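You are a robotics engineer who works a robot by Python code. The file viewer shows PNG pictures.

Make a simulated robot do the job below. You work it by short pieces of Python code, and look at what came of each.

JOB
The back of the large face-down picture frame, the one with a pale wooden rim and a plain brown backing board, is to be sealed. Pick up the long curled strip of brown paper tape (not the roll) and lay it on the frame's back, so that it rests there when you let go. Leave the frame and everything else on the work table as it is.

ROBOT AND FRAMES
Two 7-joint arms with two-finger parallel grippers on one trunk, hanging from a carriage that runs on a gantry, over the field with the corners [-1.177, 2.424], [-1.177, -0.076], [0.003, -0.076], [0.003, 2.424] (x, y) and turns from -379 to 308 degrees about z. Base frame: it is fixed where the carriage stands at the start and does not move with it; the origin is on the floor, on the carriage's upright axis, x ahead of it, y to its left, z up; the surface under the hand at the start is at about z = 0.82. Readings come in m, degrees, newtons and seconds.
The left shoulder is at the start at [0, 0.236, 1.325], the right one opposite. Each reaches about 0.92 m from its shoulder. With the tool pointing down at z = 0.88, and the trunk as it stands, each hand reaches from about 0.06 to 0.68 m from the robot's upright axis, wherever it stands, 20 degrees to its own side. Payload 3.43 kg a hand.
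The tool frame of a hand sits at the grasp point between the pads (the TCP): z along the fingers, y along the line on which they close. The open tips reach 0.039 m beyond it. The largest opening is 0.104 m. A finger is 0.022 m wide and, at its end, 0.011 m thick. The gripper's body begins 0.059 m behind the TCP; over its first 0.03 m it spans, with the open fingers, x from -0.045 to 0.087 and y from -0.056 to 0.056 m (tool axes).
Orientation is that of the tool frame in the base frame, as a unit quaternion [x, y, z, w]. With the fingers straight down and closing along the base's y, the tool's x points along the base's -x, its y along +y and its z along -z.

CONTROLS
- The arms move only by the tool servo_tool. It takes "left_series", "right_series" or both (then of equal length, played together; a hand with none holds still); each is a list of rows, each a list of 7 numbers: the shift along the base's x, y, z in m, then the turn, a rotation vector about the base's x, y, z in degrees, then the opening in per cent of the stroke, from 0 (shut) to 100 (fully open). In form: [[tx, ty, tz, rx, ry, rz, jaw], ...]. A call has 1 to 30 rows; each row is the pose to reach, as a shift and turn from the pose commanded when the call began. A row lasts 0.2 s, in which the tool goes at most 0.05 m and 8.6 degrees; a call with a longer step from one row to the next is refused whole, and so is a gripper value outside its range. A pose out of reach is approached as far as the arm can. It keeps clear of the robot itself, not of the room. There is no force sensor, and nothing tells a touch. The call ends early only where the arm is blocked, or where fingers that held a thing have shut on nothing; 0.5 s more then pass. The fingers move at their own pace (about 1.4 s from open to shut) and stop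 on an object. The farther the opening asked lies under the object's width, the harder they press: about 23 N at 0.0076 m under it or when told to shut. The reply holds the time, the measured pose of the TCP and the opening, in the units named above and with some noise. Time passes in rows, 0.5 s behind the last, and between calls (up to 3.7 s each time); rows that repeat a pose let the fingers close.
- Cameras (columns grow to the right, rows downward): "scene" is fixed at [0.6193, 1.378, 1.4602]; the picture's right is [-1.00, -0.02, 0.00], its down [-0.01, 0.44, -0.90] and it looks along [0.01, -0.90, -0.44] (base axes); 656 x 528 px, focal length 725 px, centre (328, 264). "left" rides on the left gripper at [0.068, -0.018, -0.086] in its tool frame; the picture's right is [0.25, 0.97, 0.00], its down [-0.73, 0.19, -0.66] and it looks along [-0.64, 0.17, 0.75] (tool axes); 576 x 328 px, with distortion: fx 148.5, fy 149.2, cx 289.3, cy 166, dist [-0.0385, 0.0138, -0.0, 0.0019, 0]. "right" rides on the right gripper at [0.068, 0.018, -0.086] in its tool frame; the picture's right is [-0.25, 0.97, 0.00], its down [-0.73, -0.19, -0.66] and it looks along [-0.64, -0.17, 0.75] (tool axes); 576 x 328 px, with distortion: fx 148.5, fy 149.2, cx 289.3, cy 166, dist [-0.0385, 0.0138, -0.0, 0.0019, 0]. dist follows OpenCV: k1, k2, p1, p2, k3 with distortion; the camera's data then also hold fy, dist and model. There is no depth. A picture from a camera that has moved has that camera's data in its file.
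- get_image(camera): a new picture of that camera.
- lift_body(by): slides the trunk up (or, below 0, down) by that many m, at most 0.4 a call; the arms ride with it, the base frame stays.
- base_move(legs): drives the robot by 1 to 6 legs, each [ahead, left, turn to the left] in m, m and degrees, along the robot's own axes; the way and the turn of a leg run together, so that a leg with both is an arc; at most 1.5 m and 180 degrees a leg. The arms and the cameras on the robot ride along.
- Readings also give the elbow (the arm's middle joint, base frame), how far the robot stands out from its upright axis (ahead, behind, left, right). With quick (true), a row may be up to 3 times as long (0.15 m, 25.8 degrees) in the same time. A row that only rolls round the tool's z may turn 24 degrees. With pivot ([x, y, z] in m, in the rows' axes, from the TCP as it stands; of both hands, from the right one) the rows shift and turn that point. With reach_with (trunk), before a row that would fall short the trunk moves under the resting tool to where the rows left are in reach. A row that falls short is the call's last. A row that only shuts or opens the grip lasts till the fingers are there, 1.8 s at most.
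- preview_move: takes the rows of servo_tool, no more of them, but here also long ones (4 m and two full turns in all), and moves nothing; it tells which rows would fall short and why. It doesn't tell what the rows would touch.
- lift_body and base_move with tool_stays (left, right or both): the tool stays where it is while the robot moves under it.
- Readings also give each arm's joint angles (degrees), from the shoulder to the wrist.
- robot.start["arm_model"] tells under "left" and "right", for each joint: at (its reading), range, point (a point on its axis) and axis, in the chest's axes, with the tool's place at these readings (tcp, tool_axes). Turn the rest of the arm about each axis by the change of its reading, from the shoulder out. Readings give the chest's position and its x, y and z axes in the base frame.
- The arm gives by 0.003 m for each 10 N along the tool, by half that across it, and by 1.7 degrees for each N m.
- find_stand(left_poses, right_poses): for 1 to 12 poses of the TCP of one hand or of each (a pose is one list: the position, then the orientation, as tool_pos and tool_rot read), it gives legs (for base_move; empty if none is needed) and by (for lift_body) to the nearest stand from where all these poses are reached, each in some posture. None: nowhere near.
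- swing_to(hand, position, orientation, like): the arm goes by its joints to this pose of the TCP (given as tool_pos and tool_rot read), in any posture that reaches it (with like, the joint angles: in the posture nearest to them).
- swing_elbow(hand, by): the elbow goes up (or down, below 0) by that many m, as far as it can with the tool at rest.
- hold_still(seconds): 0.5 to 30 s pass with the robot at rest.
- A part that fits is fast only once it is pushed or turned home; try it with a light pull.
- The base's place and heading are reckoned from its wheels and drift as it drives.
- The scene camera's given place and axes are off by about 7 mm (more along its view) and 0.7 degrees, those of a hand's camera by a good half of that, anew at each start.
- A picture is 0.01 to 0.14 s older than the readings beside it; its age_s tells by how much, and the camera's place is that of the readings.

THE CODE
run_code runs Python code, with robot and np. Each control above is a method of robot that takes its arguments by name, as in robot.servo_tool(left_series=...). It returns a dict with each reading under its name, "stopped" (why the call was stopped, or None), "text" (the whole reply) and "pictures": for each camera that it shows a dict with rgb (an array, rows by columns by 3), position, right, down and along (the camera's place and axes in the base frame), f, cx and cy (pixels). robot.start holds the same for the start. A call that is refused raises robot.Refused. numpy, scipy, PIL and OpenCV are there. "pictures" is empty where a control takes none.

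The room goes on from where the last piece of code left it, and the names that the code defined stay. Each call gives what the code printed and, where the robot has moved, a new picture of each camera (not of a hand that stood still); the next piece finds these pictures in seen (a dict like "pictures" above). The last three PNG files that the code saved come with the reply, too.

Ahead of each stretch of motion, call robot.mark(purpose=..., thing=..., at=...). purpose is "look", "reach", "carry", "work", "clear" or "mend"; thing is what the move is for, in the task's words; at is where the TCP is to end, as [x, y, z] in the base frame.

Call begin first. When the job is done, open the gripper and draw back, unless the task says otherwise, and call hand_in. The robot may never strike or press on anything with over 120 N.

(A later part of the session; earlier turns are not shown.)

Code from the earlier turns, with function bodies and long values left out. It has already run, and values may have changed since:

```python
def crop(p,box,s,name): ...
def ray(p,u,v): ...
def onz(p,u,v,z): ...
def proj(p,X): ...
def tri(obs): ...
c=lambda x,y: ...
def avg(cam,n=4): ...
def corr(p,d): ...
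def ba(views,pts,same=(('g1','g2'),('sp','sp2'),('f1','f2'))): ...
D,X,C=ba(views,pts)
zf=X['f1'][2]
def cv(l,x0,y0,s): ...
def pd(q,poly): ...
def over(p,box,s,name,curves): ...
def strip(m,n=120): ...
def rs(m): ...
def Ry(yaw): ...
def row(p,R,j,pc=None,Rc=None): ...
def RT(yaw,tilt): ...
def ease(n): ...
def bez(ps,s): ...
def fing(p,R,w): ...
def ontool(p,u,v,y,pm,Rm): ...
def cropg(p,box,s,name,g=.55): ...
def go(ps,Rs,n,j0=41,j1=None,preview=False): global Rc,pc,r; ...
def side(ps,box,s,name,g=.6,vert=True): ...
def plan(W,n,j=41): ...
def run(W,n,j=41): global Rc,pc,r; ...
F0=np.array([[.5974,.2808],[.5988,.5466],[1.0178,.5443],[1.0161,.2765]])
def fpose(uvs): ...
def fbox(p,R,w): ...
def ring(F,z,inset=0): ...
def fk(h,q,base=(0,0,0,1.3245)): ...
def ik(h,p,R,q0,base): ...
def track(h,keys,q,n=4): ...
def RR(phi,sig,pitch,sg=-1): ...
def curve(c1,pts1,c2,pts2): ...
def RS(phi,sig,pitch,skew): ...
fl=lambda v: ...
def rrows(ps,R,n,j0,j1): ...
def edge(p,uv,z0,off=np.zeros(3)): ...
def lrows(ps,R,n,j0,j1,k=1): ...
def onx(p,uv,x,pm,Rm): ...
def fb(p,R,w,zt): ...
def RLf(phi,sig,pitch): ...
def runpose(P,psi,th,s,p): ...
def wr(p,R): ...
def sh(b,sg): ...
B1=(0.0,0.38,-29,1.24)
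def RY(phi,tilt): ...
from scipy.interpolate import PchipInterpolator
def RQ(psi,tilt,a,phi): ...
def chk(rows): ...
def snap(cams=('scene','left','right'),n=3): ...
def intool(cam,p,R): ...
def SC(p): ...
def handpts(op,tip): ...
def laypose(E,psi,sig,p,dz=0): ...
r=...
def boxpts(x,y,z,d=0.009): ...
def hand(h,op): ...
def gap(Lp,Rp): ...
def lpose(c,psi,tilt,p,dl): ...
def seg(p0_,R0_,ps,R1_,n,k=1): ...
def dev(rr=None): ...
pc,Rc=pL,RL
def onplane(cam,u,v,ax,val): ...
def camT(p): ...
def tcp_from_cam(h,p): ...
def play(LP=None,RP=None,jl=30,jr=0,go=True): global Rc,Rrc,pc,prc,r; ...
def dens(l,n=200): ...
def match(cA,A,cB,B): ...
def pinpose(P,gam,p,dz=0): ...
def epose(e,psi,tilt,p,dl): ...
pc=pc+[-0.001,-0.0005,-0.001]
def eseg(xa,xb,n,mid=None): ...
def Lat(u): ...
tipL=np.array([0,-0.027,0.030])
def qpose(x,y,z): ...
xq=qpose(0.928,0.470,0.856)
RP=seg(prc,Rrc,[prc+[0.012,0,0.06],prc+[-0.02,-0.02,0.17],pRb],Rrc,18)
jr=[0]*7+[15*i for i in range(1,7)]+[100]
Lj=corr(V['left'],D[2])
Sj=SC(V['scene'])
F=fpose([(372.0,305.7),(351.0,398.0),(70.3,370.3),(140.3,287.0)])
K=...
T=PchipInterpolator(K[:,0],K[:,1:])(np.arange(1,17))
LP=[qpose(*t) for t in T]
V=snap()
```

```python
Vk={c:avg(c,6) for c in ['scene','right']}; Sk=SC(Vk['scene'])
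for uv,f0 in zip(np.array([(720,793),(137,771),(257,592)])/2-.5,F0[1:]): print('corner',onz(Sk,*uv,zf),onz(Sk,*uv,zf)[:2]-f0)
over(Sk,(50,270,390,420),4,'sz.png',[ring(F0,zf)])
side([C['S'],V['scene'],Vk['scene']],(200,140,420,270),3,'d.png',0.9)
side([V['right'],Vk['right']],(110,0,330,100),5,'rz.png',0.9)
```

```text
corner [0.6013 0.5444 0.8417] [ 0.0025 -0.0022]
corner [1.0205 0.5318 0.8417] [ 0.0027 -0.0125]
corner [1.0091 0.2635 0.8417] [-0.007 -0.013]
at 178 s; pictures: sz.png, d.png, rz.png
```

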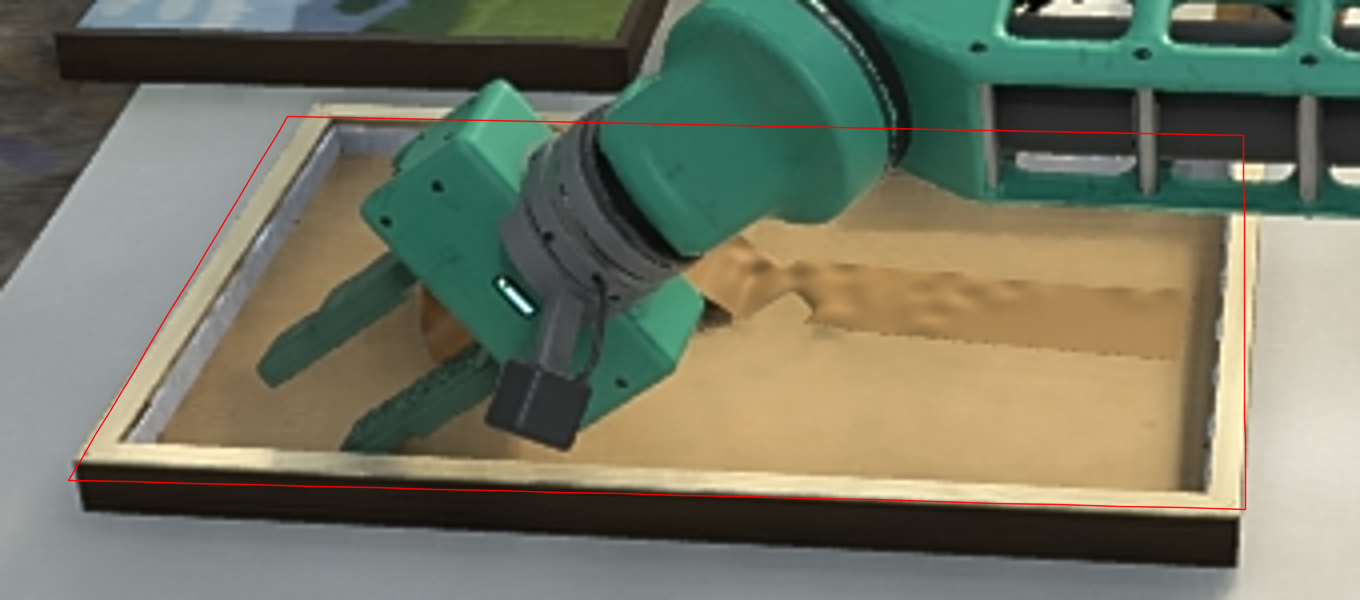

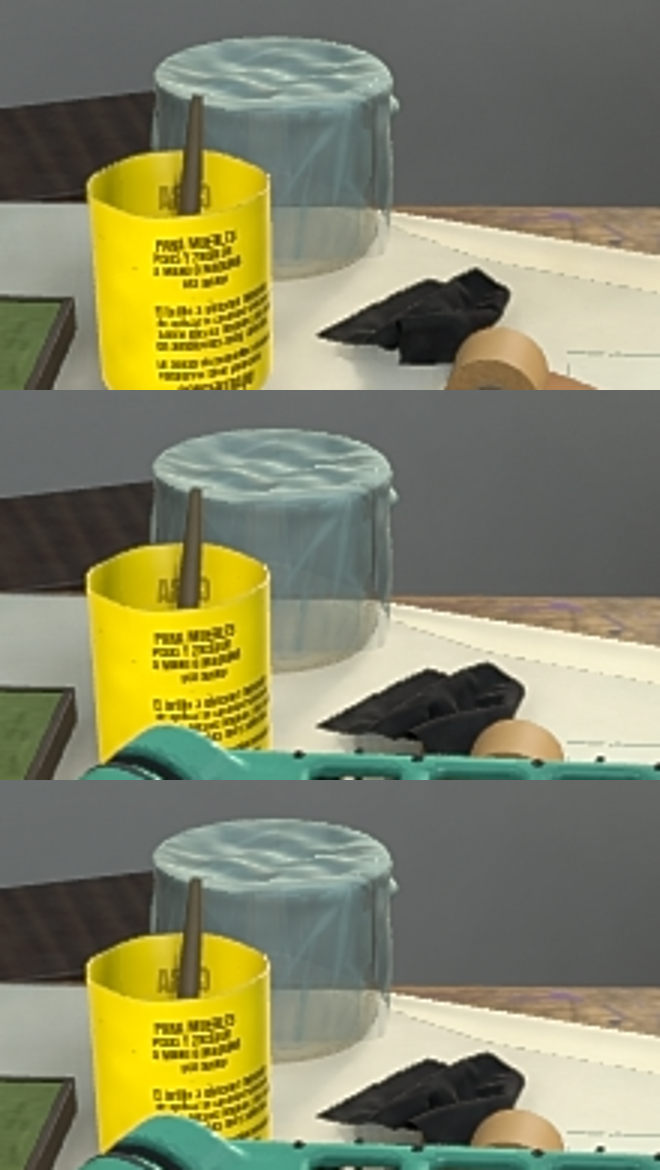

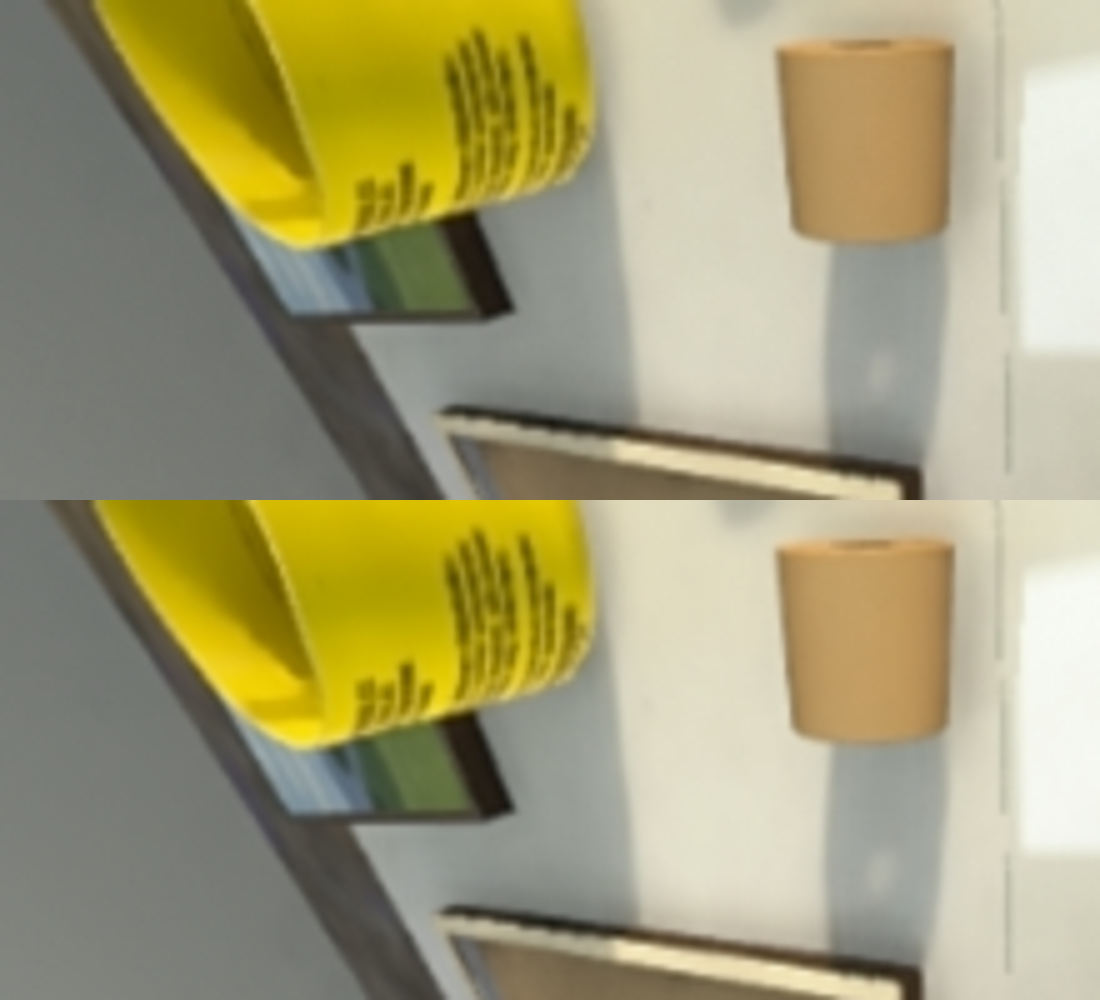

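```python
pE=np.array([0.60,0.66,1.13]); RE=RR(-90,0,45,-1)
LP=seg(pc,Rc,[pc+[0,-0.014,0.05],pc+[-0.02,0.03,0.22],pE],RE,18)
jl=[30]*7+[42,54,66,78,90,100]
for p,R in LP[:8]: print(p+R.apply(tipL))
track('left',[(pc,Rc,B1),(*LP[8],B1),(*LP[12],B1),(*LP[-1],B1)],np.array(r['left_joint angles']))
robot.mark(purpose='clear',thing="strip of brown paper tape on the frame's back",at=fl(pE))
play(LP,None,jl=jl); V=snap(n=8)
```

```text
[0.919  0.5116 0.8334]
[0.9188 0.5108 0.8375]
[0.9182 0.5099 0.8449]
[0.9169 0.5096 0.8561]
[0.9143 0.5105 0.8713]
[0.9093 0.5133 0.8905]
[0.901  0.5184 0.9133]
[0.8883 0.5262 0.9386]
left [ 25.  26.  33.  53.  20. -75. -68.] err 0.0 elbow [0.34 0.57 1.04] wrist [0.71 0.54 1.15]
left [  31.    4.   52.   77.   35. -104.  -60.] err 0.0 elbow [0.28 0.59 1.02] wrist [0.58 0.6  1.24]
left [  41.  -19.   65.   98.   52. -123.  -55.] err 0.0 elbow [0.2  0.61 1.  ] wrist [0.45 0.66 1.28]
max step 0.0464 0.71
min gap 0.343
every row is in reach
stopped: None
t: 182.1
left_tool_pos: [0.5994, 0.6592, 1.1312]
left_tool_rot: [0.652, 0.653, 0.272, 0.273]
left_grip_width: 0.1041
left_joint angles: [41.2, -19.0, 65.3, 97.5, 51.7, -122.7, -54.9]
left_elbow: [0.1986, 0.6054, 1.0012]
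right_tool_pos: [0.4208, 0.22, 1.0803]
right_tool_rot: [0.721, -0.627, 0.193, -0.222]
right_grip_width: 0.1043
right_joint angles: [-33.0, 0.3, 47.5, 92.4, 52.3, -134.7, -42.2]
right_elbow: [0.0336, 0.1835, 0.9917]
robot x, y, heading: [0.0002, 0.3814, -28.8]
chest position: [-0.001, 0.3788, 1.2367]
left meas-cmd mm [-0.6 -0.8  1.2] deg [-0.11 -0.33  0.04]
right meas-cmd mm [0.8 0.  0.3] deg [ 0.04 -0.22 -0.02]
at 182 s; pictures: scene, left, s.png, l.png, r.png
```

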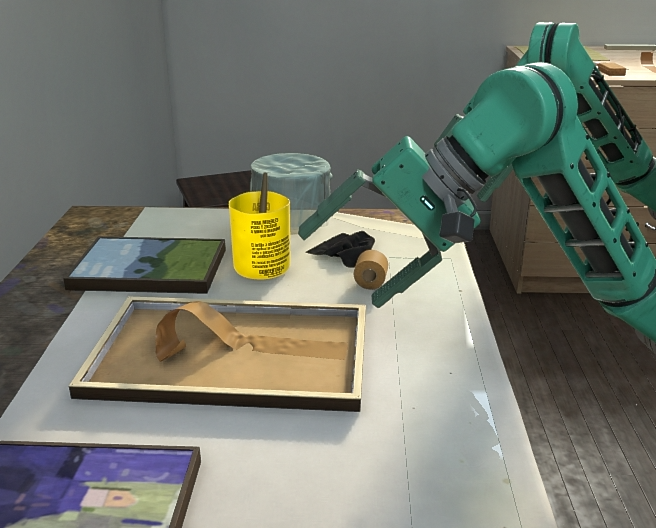

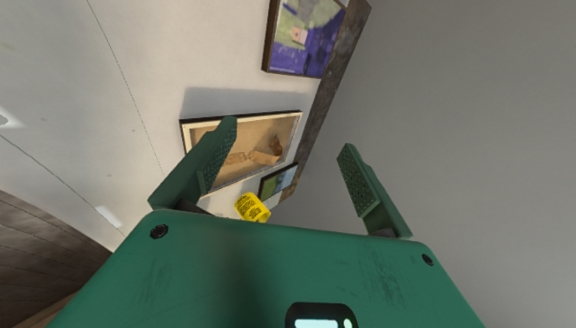

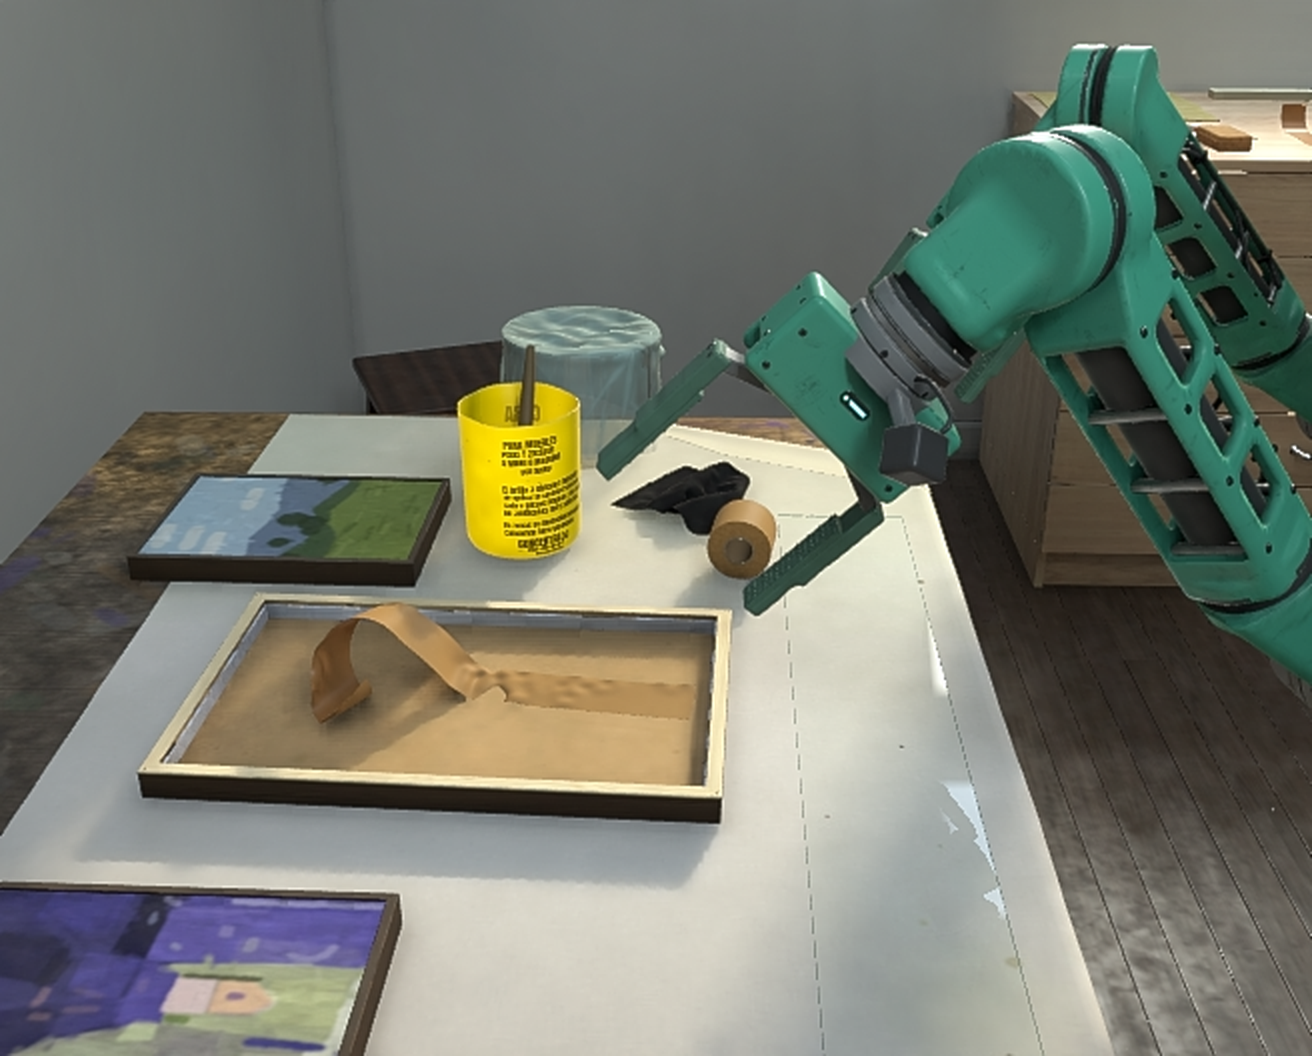

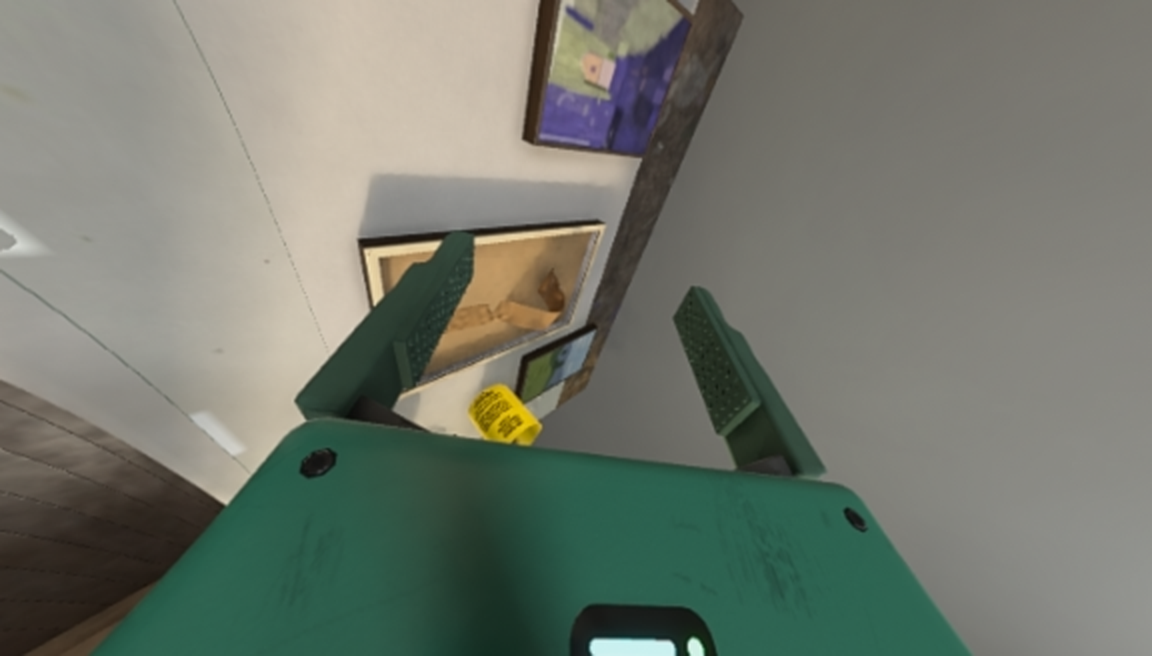

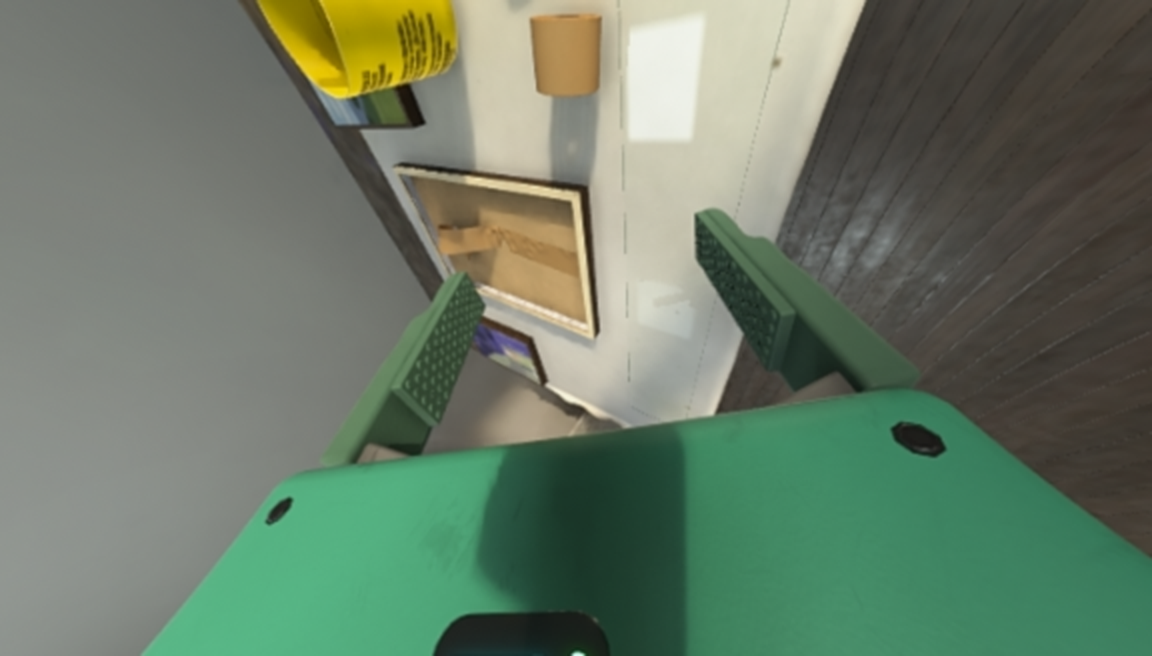

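```python
Vm={c:avg(c,12) for c in ['scene','right']}; Sm=SC(Vm['scene'])
F=fpose([(365.7,304.5),(360.3,396.0),(68.5,385.3),(128.3,295.7)])
side([C['S'],Sm],(335,235,405,300),9,'d.png',0.7,False)
side([C['S'],Sm],(298,222,385,275),10,'d2.png',0.4)
cropg(Sm,(145,285,365,385),6,'sz.png',0.9)
```

```text
[[0.5889 0.2823]
 [0.6001 0.5444]
 [1.0195 0.5325]
 [1.0084 0.2642]] 
corner moves [0.0086 0.0026 0.0119 0.0145] centre [-0.0033 -0.0062] turn -1.7353949809442484 sides [0.4199 0.2623 0.4196 0.2685]
at 182 s; pictures: d.png, d2.png, sz.png
```

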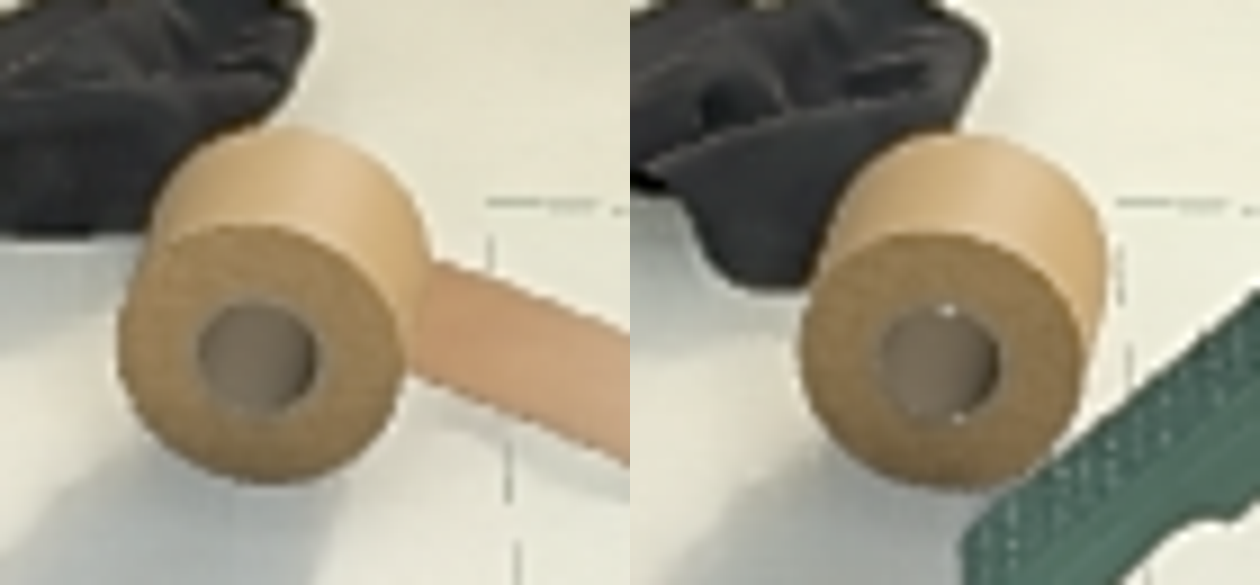

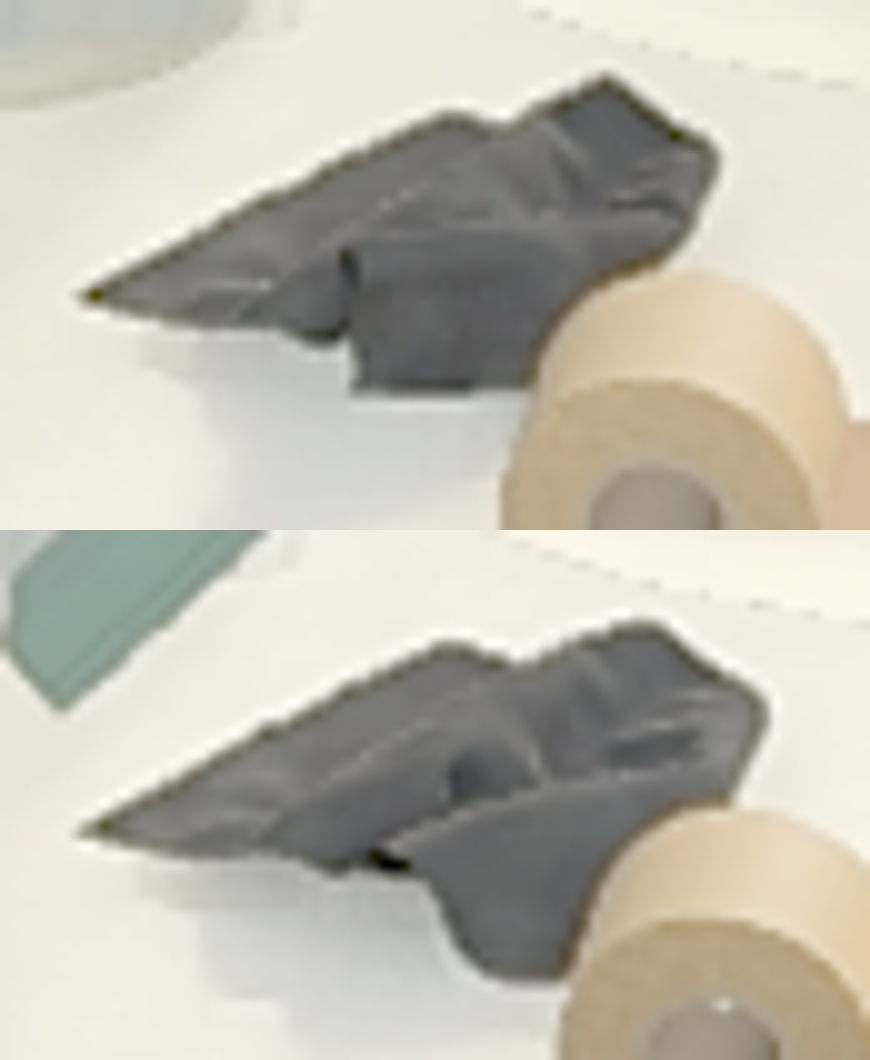

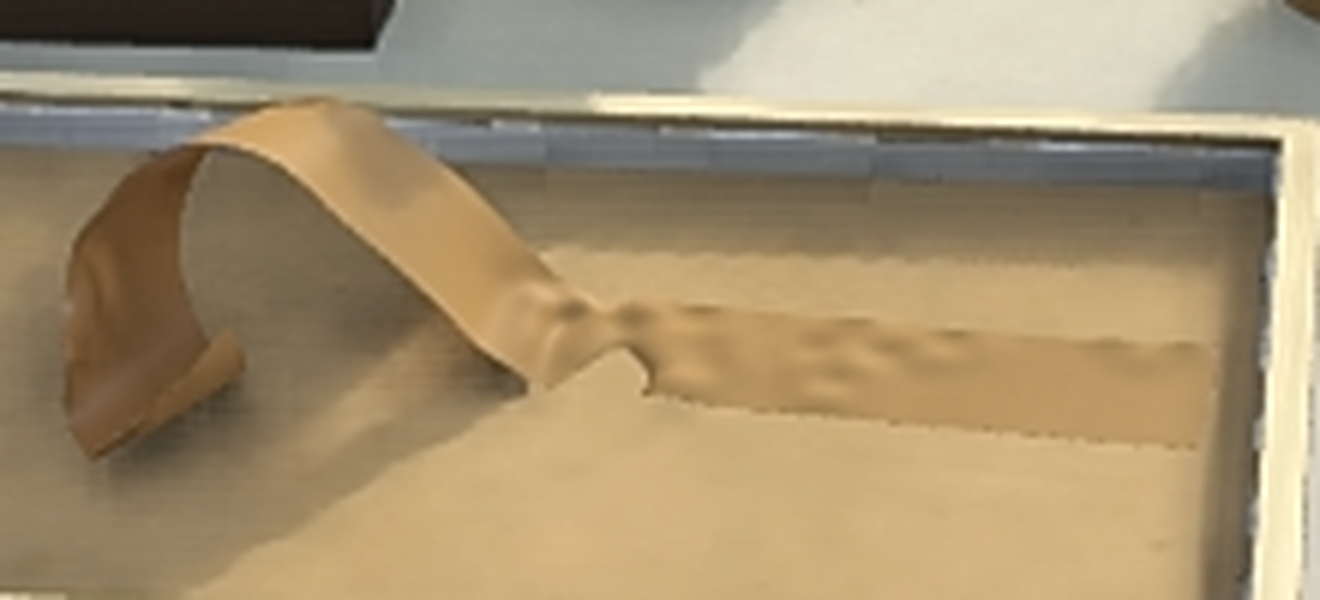

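Request:
hand_in()

```text
Handed in.
```

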